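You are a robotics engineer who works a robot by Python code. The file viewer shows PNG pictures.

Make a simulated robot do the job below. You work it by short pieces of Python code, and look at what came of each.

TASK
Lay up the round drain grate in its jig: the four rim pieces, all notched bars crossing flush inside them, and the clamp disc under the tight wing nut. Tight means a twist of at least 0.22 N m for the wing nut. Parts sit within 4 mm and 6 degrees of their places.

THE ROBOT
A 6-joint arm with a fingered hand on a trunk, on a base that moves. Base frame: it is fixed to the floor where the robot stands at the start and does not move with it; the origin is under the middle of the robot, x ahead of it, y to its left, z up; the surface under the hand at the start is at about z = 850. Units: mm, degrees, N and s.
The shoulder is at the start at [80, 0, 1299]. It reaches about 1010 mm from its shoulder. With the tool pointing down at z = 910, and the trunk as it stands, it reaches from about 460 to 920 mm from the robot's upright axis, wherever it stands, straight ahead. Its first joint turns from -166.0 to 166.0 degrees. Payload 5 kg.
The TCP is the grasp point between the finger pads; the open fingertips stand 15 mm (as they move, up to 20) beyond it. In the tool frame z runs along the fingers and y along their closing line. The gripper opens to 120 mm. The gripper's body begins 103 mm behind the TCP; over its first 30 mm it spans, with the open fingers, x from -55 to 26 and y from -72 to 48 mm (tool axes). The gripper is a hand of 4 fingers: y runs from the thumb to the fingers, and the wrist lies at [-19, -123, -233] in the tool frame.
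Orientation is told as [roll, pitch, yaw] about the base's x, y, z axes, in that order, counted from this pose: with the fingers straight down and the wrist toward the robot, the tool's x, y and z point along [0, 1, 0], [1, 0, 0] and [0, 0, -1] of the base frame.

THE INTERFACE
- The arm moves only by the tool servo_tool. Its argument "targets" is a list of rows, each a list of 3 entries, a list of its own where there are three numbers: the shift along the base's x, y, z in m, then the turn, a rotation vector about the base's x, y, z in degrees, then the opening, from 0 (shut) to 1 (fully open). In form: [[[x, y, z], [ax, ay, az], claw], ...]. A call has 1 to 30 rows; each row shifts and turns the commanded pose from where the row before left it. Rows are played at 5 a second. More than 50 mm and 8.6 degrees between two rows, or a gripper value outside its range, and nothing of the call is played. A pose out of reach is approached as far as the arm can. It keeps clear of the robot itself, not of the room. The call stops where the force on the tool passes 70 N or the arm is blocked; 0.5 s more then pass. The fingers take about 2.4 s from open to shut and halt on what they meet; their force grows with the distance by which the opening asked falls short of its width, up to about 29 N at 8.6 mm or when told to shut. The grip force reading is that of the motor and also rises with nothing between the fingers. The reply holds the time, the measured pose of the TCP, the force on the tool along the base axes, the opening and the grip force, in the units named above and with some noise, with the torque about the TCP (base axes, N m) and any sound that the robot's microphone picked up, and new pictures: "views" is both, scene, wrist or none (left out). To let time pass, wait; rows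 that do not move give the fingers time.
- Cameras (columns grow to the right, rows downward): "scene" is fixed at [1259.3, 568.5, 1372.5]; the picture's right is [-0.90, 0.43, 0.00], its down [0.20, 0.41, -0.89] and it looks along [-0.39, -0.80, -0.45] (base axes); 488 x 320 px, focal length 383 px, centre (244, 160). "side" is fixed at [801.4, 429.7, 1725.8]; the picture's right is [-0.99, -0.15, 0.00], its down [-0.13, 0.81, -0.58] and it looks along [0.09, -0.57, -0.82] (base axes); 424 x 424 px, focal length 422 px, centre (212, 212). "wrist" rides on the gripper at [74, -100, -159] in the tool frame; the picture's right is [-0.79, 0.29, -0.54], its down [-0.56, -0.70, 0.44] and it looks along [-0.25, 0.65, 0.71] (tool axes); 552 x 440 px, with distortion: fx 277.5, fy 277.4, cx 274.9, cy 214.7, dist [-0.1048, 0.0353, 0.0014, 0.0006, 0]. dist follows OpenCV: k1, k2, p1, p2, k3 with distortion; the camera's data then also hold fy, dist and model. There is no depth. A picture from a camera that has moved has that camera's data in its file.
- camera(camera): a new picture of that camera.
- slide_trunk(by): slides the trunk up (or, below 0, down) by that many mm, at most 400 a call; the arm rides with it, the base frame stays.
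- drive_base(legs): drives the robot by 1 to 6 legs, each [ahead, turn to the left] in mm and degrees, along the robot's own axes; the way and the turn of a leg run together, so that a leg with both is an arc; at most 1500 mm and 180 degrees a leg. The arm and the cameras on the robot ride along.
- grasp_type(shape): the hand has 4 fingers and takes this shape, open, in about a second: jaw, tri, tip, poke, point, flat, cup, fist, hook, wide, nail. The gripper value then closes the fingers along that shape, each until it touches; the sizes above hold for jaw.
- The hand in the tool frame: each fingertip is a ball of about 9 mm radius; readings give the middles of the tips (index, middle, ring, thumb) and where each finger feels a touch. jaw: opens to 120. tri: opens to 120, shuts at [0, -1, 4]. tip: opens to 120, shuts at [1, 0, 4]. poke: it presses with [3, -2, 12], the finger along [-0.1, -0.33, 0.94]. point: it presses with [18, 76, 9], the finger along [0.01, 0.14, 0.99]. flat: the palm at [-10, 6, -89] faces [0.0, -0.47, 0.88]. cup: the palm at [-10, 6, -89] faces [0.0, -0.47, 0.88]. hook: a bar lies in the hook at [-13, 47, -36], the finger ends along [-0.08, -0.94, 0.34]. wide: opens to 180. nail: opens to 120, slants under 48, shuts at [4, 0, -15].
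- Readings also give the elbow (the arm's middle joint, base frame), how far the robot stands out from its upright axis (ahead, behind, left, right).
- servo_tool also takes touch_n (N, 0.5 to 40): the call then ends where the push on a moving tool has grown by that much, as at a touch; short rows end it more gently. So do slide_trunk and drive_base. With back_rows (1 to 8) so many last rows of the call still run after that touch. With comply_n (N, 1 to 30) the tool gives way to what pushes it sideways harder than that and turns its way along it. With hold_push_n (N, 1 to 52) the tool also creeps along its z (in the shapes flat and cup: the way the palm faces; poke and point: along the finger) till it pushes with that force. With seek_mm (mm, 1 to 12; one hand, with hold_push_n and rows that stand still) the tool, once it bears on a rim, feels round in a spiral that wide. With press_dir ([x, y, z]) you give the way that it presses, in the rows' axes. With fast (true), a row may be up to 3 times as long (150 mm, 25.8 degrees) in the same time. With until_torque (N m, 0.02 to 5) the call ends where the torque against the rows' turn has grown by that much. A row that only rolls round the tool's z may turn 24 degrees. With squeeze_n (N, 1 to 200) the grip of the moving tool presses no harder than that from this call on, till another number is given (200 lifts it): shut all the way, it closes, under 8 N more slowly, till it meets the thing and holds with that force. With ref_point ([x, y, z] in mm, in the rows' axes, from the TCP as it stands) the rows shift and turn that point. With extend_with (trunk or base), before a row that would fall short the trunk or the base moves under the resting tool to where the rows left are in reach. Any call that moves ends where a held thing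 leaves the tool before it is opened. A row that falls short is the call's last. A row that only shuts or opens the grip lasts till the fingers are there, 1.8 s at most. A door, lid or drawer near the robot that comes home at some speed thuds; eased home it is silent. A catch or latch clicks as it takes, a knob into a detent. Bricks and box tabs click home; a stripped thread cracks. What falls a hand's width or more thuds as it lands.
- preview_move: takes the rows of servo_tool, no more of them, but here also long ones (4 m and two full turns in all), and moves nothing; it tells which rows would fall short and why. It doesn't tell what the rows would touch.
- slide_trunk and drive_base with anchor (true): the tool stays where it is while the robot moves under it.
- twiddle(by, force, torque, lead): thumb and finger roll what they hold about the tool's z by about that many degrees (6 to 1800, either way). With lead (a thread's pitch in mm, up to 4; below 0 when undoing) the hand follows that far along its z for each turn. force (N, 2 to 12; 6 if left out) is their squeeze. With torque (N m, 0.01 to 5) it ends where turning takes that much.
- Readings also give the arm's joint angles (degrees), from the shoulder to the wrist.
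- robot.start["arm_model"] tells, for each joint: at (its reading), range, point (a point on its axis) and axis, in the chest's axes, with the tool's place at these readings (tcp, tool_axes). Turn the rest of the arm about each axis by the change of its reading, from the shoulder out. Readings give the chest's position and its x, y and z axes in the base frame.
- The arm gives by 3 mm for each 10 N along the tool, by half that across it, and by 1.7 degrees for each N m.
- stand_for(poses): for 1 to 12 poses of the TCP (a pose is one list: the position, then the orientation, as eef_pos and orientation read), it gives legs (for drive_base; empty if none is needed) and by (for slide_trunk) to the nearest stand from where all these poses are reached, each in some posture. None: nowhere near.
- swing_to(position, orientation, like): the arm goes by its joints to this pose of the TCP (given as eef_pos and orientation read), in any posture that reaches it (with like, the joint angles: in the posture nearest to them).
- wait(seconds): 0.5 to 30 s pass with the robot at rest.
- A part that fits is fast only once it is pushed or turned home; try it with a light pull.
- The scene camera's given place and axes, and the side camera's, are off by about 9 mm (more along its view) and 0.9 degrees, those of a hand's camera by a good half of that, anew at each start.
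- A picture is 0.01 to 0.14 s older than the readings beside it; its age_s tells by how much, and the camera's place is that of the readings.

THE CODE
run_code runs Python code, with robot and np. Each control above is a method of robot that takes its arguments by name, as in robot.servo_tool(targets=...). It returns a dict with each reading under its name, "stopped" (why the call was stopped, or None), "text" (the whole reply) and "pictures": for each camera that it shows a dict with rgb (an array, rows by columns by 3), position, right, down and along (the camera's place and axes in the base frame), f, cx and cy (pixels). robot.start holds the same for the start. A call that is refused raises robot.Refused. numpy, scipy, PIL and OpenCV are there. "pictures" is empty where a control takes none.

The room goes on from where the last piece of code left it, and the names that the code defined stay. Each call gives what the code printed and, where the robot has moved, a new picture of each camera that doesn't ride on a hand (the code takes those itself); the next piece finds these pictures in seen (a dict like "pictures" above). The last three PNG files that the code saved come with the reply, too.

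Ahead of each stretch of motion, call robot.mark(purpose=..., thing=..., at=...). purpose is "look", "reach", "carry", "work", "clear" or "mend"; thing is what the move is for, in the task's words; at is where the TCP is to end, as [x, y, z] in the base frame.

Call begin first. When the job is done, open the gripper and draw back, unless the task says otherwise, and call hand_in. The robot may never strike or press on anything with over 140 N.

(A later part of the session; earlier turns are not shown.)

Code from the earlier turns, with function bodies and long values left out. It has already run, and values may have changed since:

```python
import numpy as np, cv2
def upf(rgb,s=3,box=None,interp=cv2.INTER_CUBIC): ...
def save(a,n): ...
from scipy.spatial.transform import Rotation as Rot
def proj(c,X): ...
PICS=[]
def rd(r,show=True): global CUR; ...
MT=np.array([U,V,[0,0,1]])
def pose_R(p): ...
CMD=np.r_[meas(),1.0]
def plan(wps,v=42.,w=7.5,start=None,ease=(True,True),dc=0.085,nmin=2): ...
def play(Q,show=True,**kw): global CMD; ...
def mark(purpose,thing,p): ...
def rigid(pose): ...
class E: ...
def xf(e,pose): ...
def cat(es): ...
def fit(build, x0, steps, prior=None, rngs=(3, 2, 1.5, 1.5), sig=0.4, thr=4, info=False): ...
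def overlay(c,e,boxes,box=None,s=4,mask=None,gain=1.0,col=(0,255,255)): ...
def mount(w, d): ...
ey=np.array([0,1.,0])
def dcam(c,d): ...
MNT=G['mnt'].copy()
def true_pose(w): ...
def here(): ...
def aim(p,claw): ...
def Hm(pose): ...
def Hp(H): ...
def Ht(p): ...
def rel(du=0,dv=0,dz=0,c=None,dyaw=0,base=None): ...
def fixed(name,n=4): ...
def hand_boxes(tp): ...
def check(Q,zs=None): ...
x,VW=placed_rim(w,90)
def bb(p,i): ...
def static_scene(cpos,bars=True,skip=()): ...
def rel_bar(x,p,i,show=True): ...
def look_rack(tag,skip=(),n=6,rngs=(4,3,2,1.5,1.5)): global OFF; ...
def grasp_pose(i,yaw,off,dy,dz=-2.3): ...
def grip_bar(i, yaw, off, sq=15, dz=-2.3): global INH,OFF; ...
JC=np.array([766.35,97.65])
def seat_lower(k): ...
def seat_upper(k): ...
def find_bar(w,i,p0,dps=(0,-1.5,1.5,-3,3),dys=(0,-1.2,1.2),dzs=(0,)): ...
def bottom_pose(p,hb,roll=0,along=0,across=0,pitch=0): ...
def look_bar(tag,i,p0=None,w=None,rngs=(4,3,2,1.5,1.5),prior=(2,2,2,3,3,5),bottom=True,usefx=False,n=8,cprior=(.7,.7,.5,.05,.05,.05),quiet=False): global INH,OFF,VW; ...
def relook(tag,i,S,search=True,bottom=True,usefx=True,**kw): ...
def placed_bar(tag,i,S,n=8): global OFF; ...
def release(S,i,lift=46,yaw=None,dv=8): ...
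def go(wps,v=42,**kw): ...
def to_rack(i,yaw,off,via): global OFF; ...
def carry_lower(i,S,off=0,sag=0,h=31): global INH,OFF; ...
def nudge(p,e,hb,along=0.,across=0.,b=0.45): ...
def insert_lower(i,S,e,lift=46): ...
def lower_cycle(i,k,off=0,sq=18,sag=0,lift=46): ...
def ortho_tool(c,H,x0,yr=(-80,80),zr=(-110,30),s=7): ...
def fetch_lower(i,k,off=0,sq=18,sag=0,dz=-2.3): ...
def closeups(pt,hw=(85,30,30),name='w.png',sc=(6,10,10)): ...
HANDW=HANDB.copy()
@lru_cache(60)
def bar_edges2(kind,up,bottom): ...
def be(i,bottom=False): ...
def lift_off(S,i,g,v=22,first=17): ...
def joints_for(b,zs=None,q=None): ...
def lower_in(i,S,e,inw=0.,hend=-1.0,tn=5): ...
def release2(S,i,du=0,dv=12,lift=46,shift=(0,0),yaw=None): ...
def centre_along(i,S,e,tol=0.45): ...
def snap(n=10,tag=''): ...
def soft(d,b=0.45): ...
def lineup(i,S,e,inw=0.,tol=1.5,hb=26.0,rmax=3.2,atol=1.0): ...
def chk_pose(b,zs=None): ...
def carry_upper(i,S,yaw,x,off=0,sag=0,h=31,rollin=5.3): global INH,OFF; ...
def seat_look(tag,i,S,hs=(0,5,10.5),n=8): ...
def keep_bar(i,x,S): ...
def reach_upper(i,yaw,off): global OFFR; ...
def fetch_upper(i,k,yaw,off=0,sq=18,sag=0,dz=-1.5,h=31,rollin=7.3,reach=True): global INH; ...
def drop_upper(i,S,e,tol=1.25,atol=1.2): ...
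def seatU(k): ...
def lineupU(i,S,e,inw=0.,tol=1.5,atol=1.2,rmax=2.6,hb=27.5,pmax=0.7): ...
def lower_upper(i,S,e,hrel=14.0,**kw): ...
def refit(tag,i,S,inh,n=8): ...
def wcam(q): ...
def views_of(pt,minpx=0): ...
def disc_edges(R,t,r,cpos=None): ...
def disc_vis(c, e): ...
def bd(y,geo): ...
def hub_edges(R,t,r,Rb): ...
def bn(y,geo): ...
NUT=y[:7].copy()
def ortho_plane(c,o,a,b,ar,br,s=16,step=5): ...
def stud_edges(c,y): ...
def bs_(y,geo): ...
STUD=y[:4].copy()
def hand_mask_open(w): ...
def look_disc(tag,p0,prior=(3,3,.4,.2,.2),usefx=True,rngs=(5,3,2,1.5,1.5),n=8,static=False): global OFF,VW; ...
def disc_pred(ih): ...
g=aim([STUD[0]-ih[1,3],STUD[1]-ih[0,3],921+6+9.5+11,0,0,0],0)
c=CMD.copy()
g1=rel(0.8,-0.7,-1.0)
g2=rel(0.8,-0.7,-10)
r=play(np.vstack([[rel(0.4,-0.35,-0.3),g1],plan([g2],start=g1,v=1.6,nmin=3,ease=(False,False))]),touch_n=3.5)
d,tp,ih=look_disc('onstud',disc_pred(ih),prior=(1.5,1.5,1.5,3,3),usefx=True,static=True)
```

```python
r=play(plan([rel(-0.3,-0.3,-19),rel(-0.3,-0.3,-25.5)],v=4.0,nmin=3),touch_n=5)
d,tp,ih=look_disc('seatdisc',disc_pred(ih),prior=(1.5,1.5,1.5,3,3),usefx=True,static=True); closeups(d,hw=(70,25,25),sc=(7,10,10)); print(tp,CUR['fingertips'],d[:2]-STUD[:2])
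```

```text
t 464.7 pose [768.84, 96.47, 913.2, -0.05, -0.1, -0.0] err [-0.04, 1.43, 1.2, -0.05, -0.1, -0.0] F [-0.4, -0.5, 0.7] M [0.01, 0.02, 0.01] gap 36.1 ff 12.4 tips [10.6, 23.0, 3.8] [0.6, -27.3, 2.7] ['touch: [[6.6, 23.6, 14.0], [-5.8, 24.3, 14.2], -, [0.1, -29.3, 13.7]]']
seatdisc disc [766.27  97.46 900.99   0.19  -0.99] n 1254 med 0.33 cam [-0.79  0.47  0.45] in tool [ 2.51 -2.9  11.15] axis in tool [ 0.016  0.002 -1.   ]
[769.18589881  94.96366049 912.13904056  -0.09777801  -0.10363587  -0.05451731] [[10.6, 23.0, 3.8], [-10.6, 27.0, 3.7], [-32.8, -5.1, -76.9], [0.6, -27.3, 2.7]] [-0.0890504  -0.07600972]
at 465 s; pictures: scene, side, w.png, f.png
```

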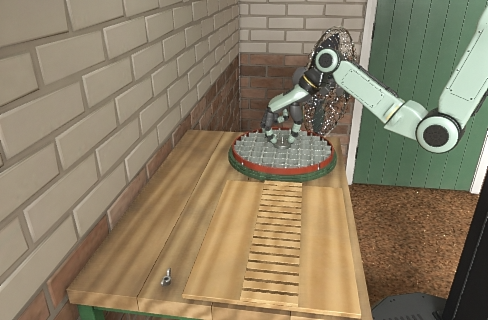

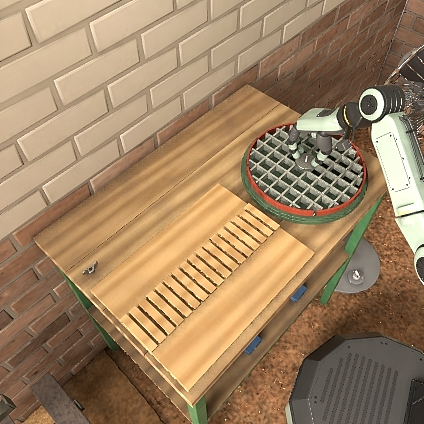

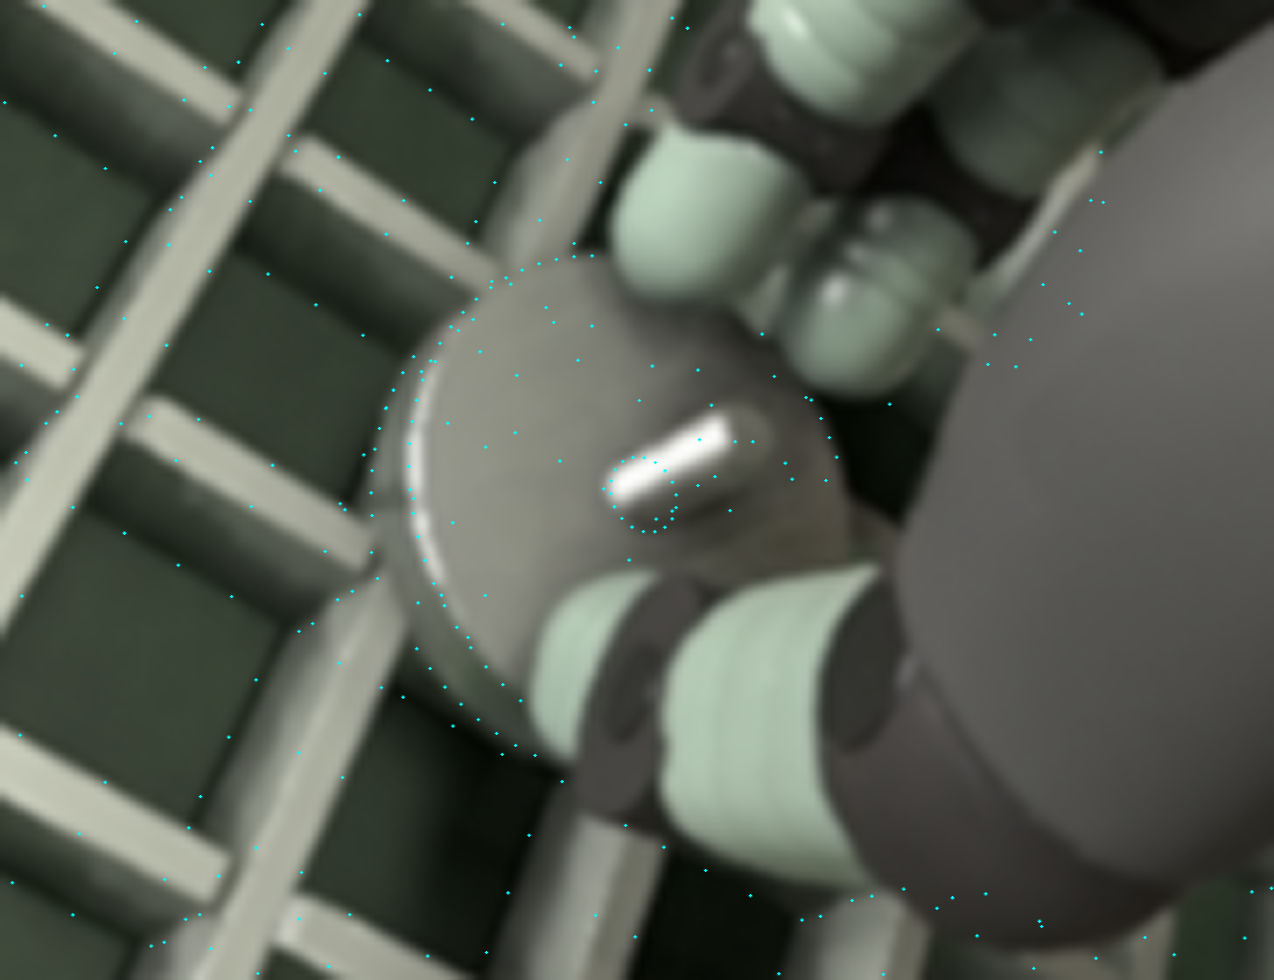

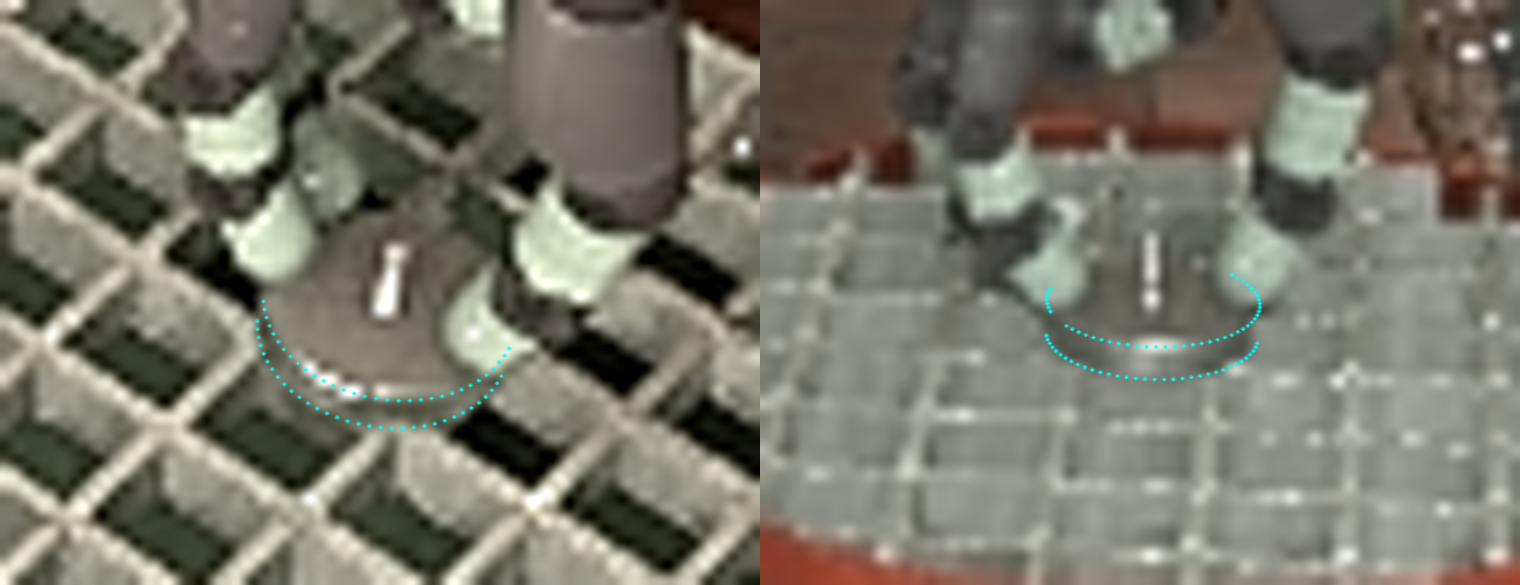

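```python
DISCP=d.copy(); mark('clear','clamp disc',rel(0,12,38))
r=play(np.vstack([[rel(0,0,0,0.44),rel(0,0,1,0.47)],plan([rel(0,0,16,0.52),rel(3,12,38,0.6)],start=rel(0,0,1,0.47),v=20)]),show=False); print(r['stopped'])
mark('reach','wing nut',[NUT[0],NUT[1],860])
r=rd(robot.grasp_type(shape='nail'),False); CMD[6]=1.0; print(r['fingertips'],r['finger_gap'])
c=CMD.copy(); OFF=np.array([0.5,0.5,0,0,0,0]); g=aim([NUT[0],NUT[1],902,-1,0,0],0.25)
r=go([np.r_[c[0]*.6+g[0]*.4,c[1]*.55+g[1]*.45,955,0,0,0,0.6],rel(-6,-22,22,0.27,base=g),g]); print(r['text'])
w=snap(8,'abovenut'); tp=true_pose(w); print(tp); save(upf(w['rgb'],2.5),'w.png')
c=fixed('scene',20); save(ortho_tool(c,Ht(tp),3,yr=(-75,75),zr=(-80,55),s=8),'h.png')
```

```text
None
[[1.2, 68.8, 3.1], [-11.8, -5.2, -50.6], [-32.9, -7.1, -65.7], [-0.8, -69.0, 1.4]] 115.1
n 17 q4min 47 q6min -91 arm-over-bench 127 fan 122 err 0.0
clock: 471.9
eef_pos: [1158.6, 24.7, 900.6]
orientation: [0.0, 0.2, -35.5]
contact_force: [0.5, -0.8, 0.6]
moment: [0.04, 0.01, -0.03]
finger_gap: 29.5
finger_force: 0.1
shape: nail
fingertips: [[3.7, 21.4, -14.9], [-12.0, -5.0, -55.7], [-33.3, -7.7, -66.9], [3.3, -25.0, -17.2]]
joint angles: [-17.4, 46.1, 0.0, 46.3, -23.7, -63.4, 41.9]
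elbow: [707.1, 69.9, 1155.3]
joints allow a turn about the tool's z of: [20.0, -70.0]
trunk travel left (down, up): [-691.0, 149.0]
robot x, y, heading: [308.5, 85.2, -16.1]
stands out: [907.0, 296.0, 338.0, 338.0]
chest position: [310.6, 86.1, 1412.3]
chest axes: [[0.9607, -0.2775, -0.0001], [0.2775, 0.9607, -0.0001], [0.0001, 0.0001, 1.0]]
stops so far: 1
[946.40638724 672.13048336 899.92777121  -1.22909262  -0.12117511   0.04685277]
at 472 s; pictures: scene, side, w.png, h.png
```

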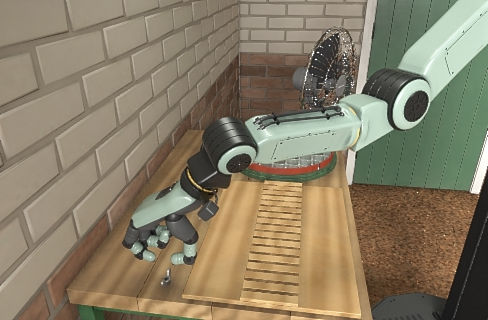

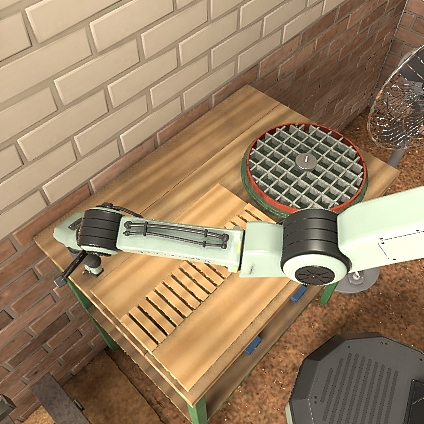

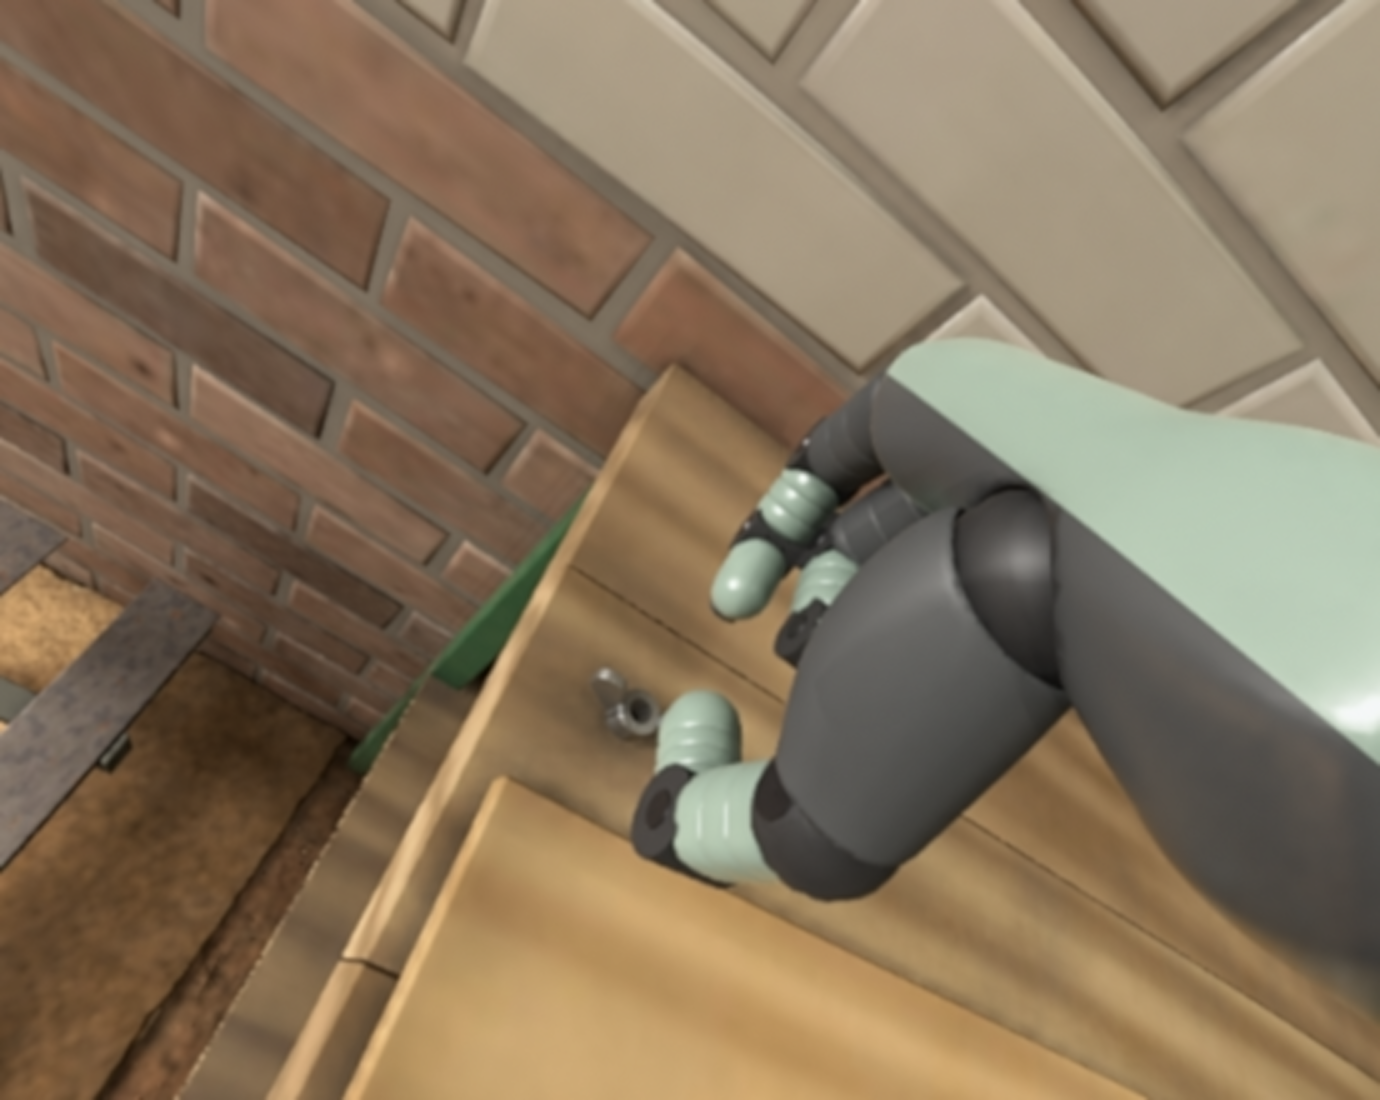

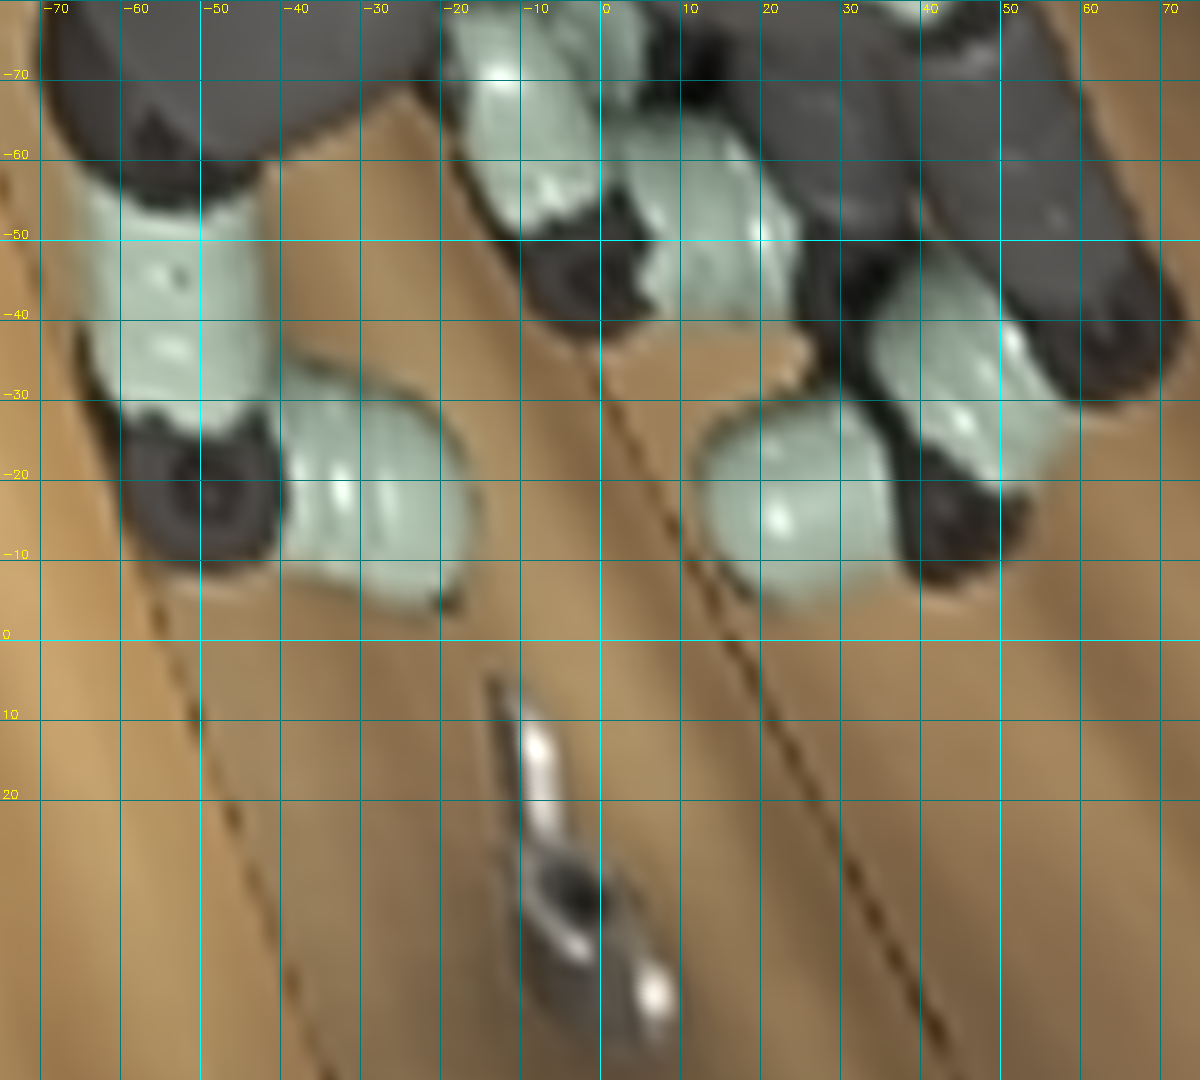

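```python
WING0=np.array([(8,-7.3),(11.2,-6.5),(20.5,1.5),(20.9,7),(18.5,10.3),(12.2,10.3),(7.6,0)],float)
def nut_edges(cam_local,W=WING0,t=3.8,Rt=7.8,Rb=8.1,hh=9.4,rh=4.1):
    # nut frame: origin in the middle of the hub's top, wings along x
    e=E()
    for a0 in (25,205): e.arc([0,0,0],Rt,a0,a0+130,1,1,12,0); e.arc([0,0,-hh],Rb,a0-10,a0+140,1,-1,12,2)
    e.arc([0,0,0],rh,0,340,-1,1,16,1)
    for q in (-1,1):
        for (a,b) in zip(W[1:-1],W[2:]):
            dd=b-a; L=np.linalg.norm(dd); n=np.array([q*dd[1],0,-dd[0]])/L
            for s in (-1,1): e.line([q*a[0],s*t/2,a[1]],[q*b[0],s*t/2,b[1]],n,s*ey,max(2,int(L/1.6)),3,0.2)
    return e.done()
def nut_boxes(p):
    R,t=rigid(p); bx=[]
    for a in (0,45): bx.append((R@[0,0,-4.7]+t,R@Rot.from_euler('z',a,degrees=True).as_matrix(),(5.4,5.4,4.4)))
    for q in (-1,1): bx.append((R@[q*14,0,2.6]+t,R@Rot.from_euler('y',-q*48,degrees=True).as_matrix(),(7.2,1.6,4.2)))
    return bx
ids=[33,36,34,49,48,61]; cams=[wcam(PICS[n]) for n in ids]
def bn(y,geo):
    Wg=WING0.copy(); Wg[1:]+=y[4:16].reshape(6,2); p=[y[0],y[1],y[2],y[3],0,0]
    e=xf(nut_edges(None,Wg,y[16],y[17],y[18],y[19]),p)
    return [(dcam(c,np.r_[y[20+3*k:23+3*k],0,0,0]),e,nut_boxes(p) if geo else None,None) for k,c in enumerate(cams)]
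y,st=fit(bn,np.r_[NUT[0],NUT[1]-.3,NUT[2],89,np.zeros(12),3.8,7.8,8.1,9.4,np.zeros(3*len(ids))],0.02,[2,2,2,3]+[.5]*12+[.5]*4+[.8]*(3*len(ids)),rngs=(3,2,1.5,1.5),thr=3)
print(y[:4].round(2),y[16:20].round(2),st['n'],st['med']); WING=WING0.copy(); WING[1:]+=y[4:16].reshape(6,2); print(WING.round(1).tolist()); ND=tuple(y[16:20]); NE=nut_edges(None,WING,*ND); NUTP=np.r_[y[:4],0,0]
VV=bn(y,True); ims=[]
for k in (0,1,3):
    c,e_,bx,m=VV[k]; p=proj(c,y[:3])[0].astype(int); h=(75,52,0,35)[k]; x0=int(np.clip(p[0]-h,0,552-2*h)); y0=int(np.clip(p[1]-h,0,440-2*h)); ims.append(cv2.resize(overlay(c,e_,bx,(x0,y0,x0+2*h,y0+2*h),int(460/2/h)+1,m),(460,460)))
save(np.hstack(ims),'n.png')
def mask_nail(w):
    tp=true_pose(w); H=Ht(tp); c=mount(w,MNT); m=np.zeros(HANDW.shape,np.uint8); f=np.array(w['tips'],float)
    chains=[[(f[0],9),(f[0]+[1,22,-8],10),(f[0]+[4,36,-32],11),([13,36,-95],13)],[(f[3],10),(f[3]+[0,-26,-11],12),(f[3]+[0,-30,-42],14),([-2,-42,-85],22),([-2,-35,-115],24)]]
    for ch in chains:
        for (a,ra),(b,rb) in zip(ch[:-1],ch[1:]):
            for t in np.linspace(0,1,12):
                P=(H@np.r_[np.array(a,float)*(1-t)+np.array(b,float)*t,1])[:3]; d=np.linalg.norm(P-c['position']); p=proj(c,P)[0]
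                cv2.circle(m,(int(round(p[0])),int(round(p[1]))),int(round(277*(ra*(1-t)+rb*t)/d)),1,-1)
    return m.astype(bool)|(HANDW&(np.arange(552)[None,:]>325))
def look_nut(tag,p0,prior=(2,2,.5,2,.2,.2),usefx=('scene',),rngs=(4,3,2,1.5,1.5),n=10,static=False,mk=mask_nail,w=None,quiet=False):
    global VW,OFF
    w=w or snap(n,tag); c0=mount(w,MNT); m=mk(w); tp=true_pose(w); fx=[fixed(k,12) for k in usefx]; hb=[b for b in hand_boxes(tp)[4:]]
    if static:
        es,bs=static_scene(c0['position']); db=[(np.r_[DISCP[:2],896],Rot.from_euler('z',a,degrees=True).as_matrix(),(27,12,4.5)) for a in (0,45,90,135)]; bs=bs+db
        ed=xf(disc_edges(27.94,9.3,4.2),[DISCP[0],DISCP[1],DISCP[2],0,0,0]); ed={k:v[ed['k']==0] for k,v in ed.items()}; es=cat([es,ed])
    def b(y,geo):
        e=xf(NE,y[:6]); bx=nut_boxes(y[:6]) if geo else None
        return [(dcam(c0,y[6:12]),cat([e,es]) if static else e,(bx+bs if static else bx) if geo else None,m)]+[(dcam(c,np.r_[y[12+3*k:15+3*k],0,0,0]),e,bx+hb if geo else None,None) for k,c in enumerate(fx)]
    y,st=fit(b,np.r_[p0,np.zeros(6+3*len(fx))],0.02,list(prior)+[.7,.7,.5,.05,.05,.05]+[.5 if static else 1.]*(3*len(fx)),rngs=rngs,thr=3)
    VW=b(y,True); w['dc']=y[6:12]; tp[:3]+=y[6:9]; w['tp']=tp; w['nut']=y[:6].copy(); OFF=tp-CMD[:6]; ih=np.linalg.inv(Ht(tp))@Hm(y[:6]); nb=st['M'][0][0]<len(NE['P']); w['nb']=int(nb.sum()); w['mb']=float(np.median(np.abs(st['res'][:len(nb)][nb])))
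    if not quiet: print(tag,'nut',y[:6].round(2),'n',w['nb'],'med %.2f'%w['mb'],'cam',y[6:9].round(2),'in tool',ih[:3,3].round(2),'axis',ih[:3,2].round(3),'wing',ih[:3,0].round(3))
    return y[:6],tp,ih
n_,tp,ih=look_nut('abovenut',NUTP); closeups(n_,hw=(45,20,20),sc=(10,14,14))
```

```text
[946.66 669.81 860.47  88.65] [3.73 7.87 8.13 9.16] 642 0.24631120228665768
[[8.0, -7.3], [11.3, -6.7], [20.8, 1.3], [20.9, 6.9], [18.4, 9.9], [12.1, 9.8], [7.2, 0.2]]
abovenut nut [947.08 669.41 860.6   88.77  -0.    -0.01] n 81 med 0.13 cam [-0.4  -0.28 -0.04] in tool [-2.44  1.21 39.29] axis [ 0.001 -0.002 -1.   ] wing [ 1.    -0.     0.001]
at 472 s; pictures: n.png, w.png, f.png
```

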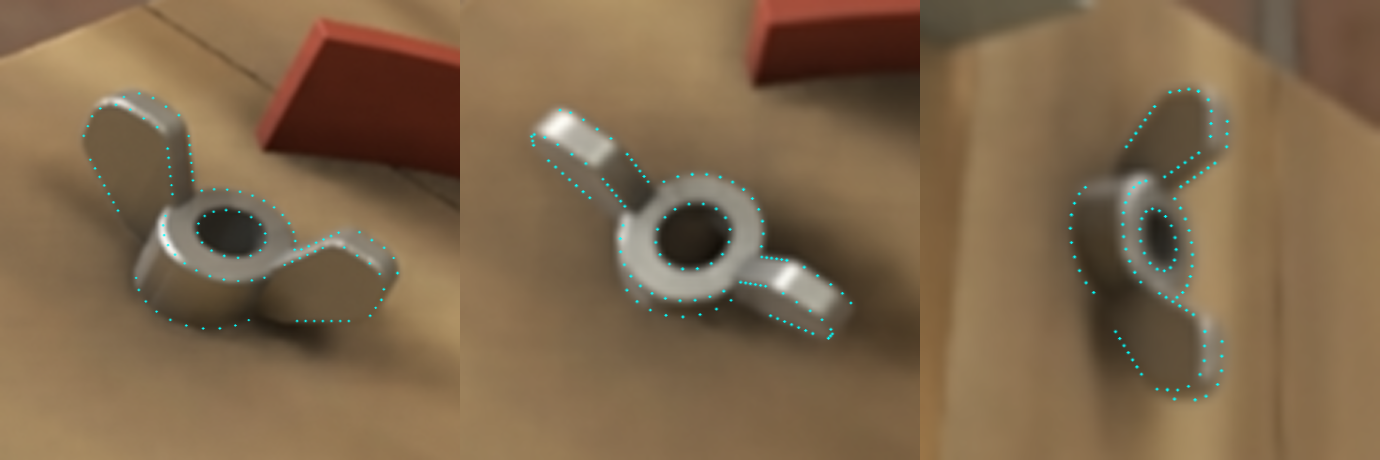

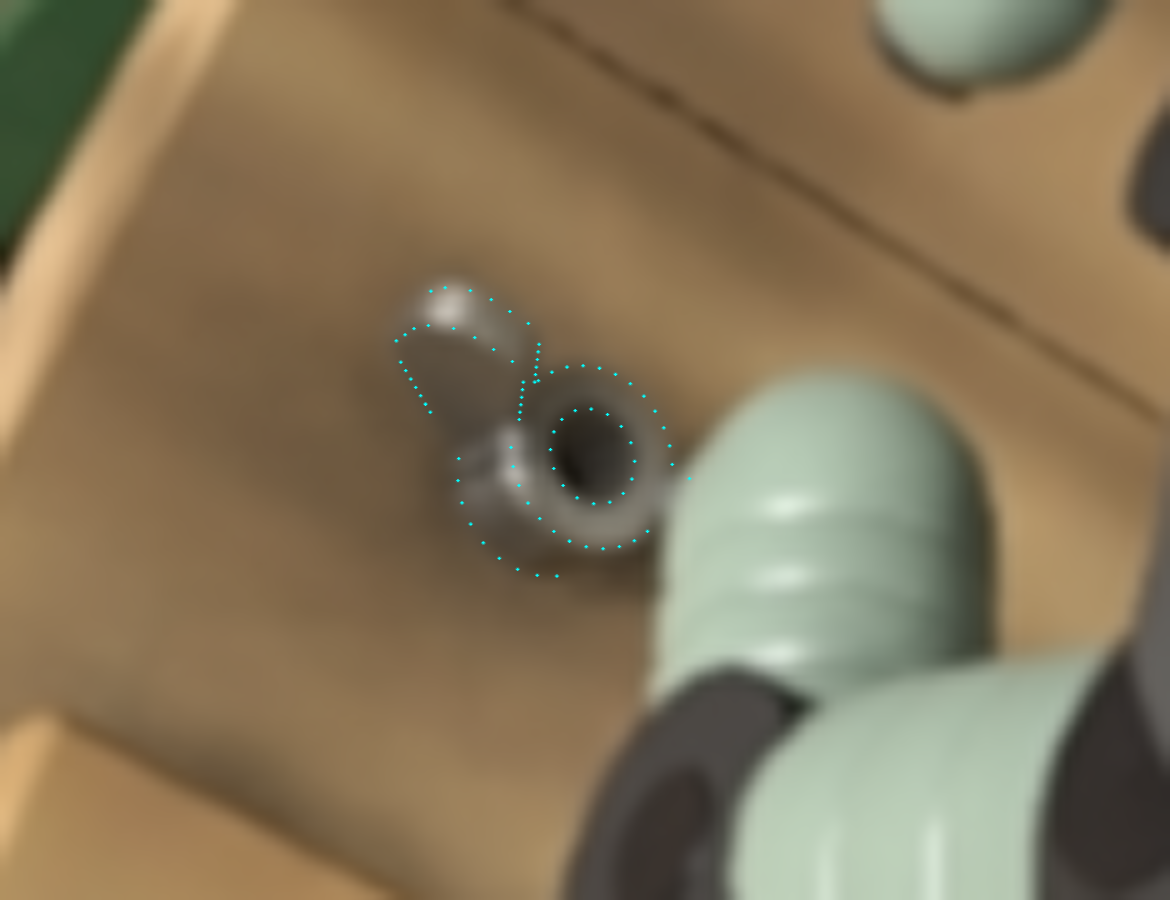

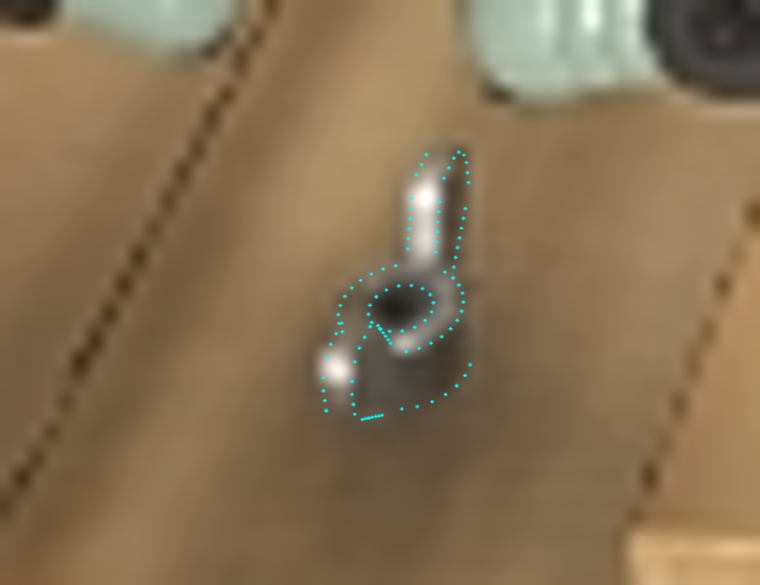

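```python
def to_tool(ih,tgt,gain=1.):
    d=(MT@pose_R(CMD))@(ih[:3,3]-np.array(tgt,float)); return d*gain
dd=to_tool(ih,[3.5,-1.8,-5.0]); print(dd)
r=play(plan([rel(dd[0],dd[1],dd[2]*.55),rel(*dd)],v=9,nmin=3),touch_n=4,show=False); print(r['stopped'],r['fingertips'])
n_,tp,ih=look_nut('atnut',n_); closeups(n_,hw=(55,20,20),sc=(8,14,14))
```

```text
[  2.91024902  -5.99417641 -44.28726032]
None [[3.9, 24.3, -15.8], [-11.3, -3.5, -55.5], [-32.5, -8.6, -65.7], [3.3, -25.0, -17.2]]
atnut nut [946.68 668.1  860.66  88.66  -0.01  -0.01] n 93 med 0.23 cam [-0.04  0.2  -0.1 ] in tool [ 4.42 -2.51 -3.34] axis [ 0.001  0.001 -1.   ] wing [ 1.    -0.     0.001]
at 474 s; pictures: scene, side, w.png, f.png
```

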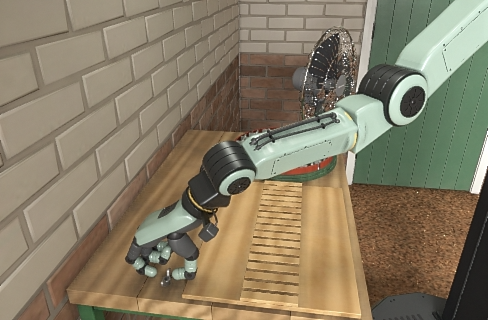

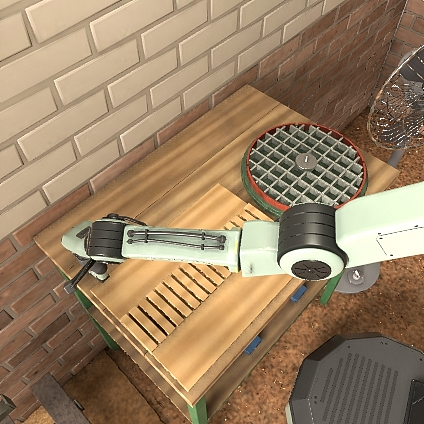

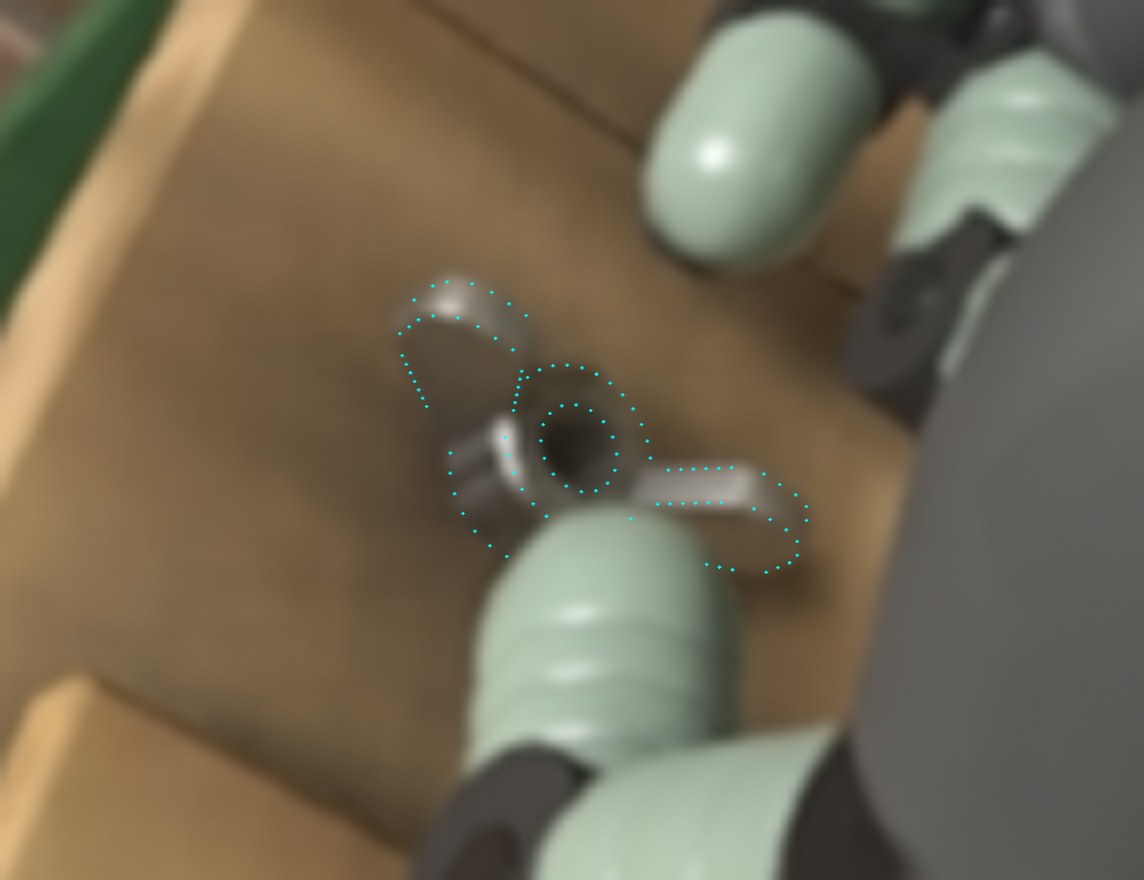

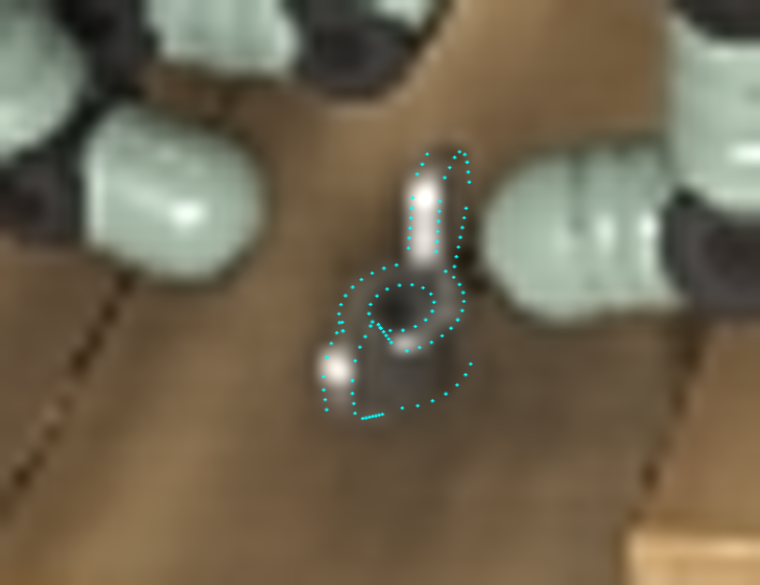

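```python
import inspect
n_,tp,ih=look_nut('nut2',np.r_[NUTP[:3],0,0,NUTP[-1]] if len(NUTP)<6 else NUTP)
print(tp.round(2),OFF.round(2))
w=robot.camera(camera='wrist')['pictures']['wrist']
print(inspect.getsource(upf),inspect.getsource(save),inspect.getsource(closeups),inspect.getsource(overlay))
from PIL import Image
Image.fromarray(np.asarray(w['rgb']).astype('uint8')).resize((1104,880),Image.LANCZOS).save('w.png')
print(CUR['text'])
```

```text
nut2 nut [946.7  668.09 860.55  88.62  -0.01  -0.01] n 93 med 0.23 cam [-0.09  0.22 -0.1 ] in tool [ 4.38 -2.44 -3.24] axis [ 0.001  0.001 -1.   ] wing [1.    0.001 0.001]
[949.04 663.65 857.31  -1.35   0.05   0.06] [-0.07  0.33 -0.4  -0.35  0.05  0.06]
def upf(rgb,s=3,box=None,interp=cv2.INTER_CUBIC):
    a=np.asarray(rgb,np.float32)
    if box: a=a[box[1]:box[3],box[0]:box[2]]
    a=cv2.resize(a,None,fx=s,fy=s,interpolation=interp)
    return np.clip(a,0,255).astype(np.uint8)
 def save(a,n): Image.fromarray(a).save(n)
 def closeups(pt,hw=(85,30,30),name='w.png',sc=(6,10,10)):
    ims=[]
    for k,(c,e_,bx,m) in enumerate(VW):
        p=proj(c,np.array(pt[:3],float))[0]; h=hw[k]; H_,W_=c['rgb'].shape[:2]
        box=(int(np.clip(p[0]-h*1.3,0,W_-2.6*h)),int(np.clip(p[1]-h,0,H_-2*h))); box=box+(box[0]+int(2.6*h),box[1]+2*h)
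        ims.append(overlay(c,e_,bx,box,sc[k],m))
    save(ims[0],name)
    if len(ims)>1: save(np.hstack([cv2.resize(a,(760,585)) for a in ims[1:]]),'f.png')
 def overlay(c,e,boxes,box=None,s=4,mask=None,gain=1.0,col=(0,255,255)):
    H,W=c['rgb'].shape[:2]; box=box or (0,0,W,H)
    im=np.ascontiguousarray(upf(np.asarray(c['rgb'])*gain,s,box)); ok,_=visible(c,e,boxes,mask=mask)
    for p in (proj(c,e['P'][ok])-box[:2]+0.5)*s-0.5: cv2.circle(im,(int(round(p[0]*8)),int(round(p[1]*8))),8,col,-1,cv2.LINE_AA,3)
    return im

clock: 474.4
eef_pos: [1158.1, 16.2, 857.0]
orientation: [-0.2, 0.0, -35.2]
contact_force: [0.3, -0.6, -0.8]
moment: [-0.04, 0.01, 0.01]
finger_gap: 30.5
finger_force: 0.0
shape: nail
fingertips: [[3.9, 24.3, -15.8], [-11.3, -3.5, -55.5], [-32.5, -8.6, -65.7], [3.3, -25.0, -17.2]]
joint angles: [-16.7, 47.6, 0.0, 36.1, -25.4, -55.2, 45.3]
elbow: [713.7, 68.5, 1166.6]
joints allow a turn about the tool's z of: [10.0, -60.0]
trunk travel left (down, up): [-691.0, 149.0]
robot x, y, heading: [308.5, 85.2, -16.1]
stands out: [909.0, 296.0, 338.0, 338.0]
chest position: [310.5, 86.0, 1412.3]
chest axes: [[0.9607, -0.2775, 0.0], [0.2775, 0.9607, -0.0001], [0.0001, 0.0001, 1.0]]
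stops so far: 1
at 474 s; pictures: w.png
```

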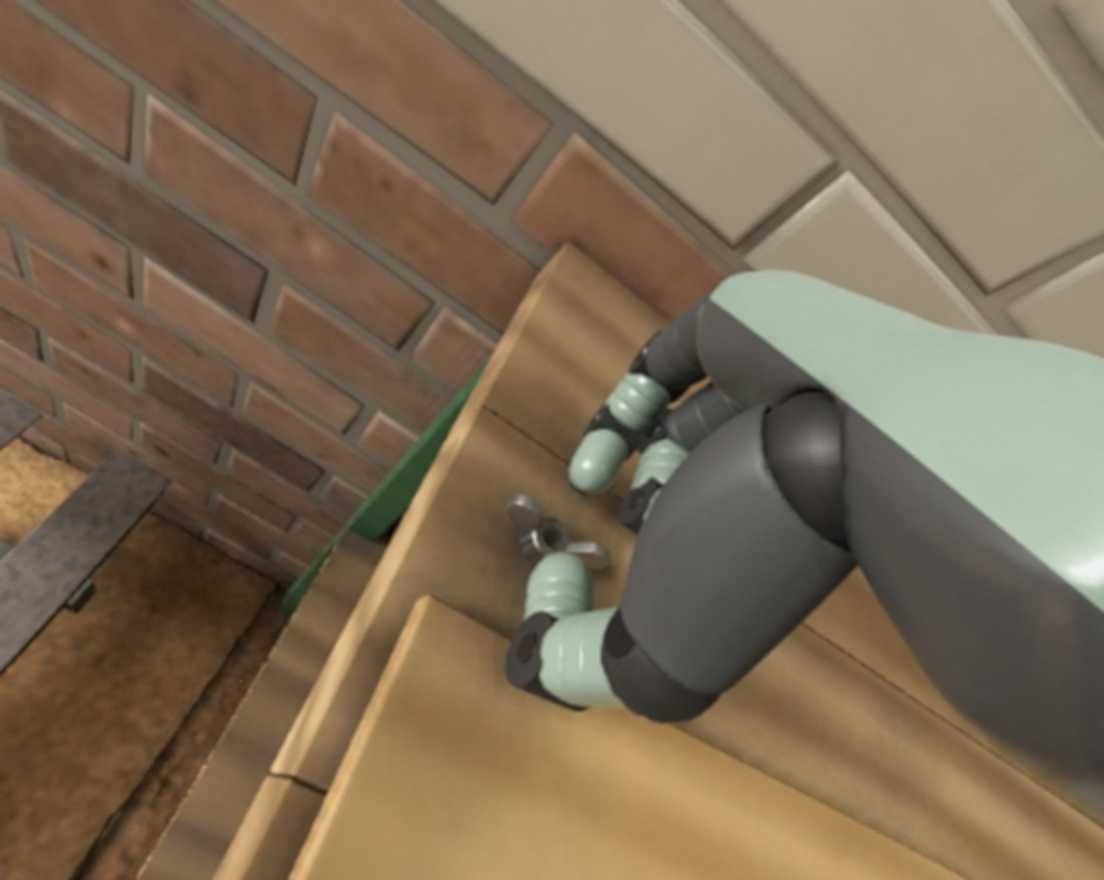

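```python
dd=to_tool(ih,(3.6,-0.6,-11.5)); print(dd)
p=rel(*dd)
mark('reach','wing nut',p)
r=play(plan([p],v=5,nmin=3),touch_n=4)
n_,tp,ih=look_nut('nut3',n_)
closeups(n_)
```

```text
[-1.82929484  0.81305545 -8.2631761 ]
t 475.6 pose [947.15, 665.64, 850.4, -1.05, 0.1, -0.1] err [-0.13, 1.5, 0.95, -0.05, 0.1, -0.1] F [0.6, -0.2, 3.5] M [0.01, 0.15, -0.01] gap 29.7 ff 0.3 tips [3.9, 24.3, -15.8] [3.3, -25.0, -17.2] ['touch: [-, -, -, [0.1, -41.0, -11.4]]']
nut3 nut [946.57 668.84 860.57  88.74  -0.01  -0.01] n 103 med 0.19 cam [-0.07 -0.25  0.04] in tool [  3.21  -1.75 -11.54] axis [ 0.002  0.    -1.   ] wing [1.    0.001 0.002]
at 476 s; pictures: scene, side, w.png, f.png
```

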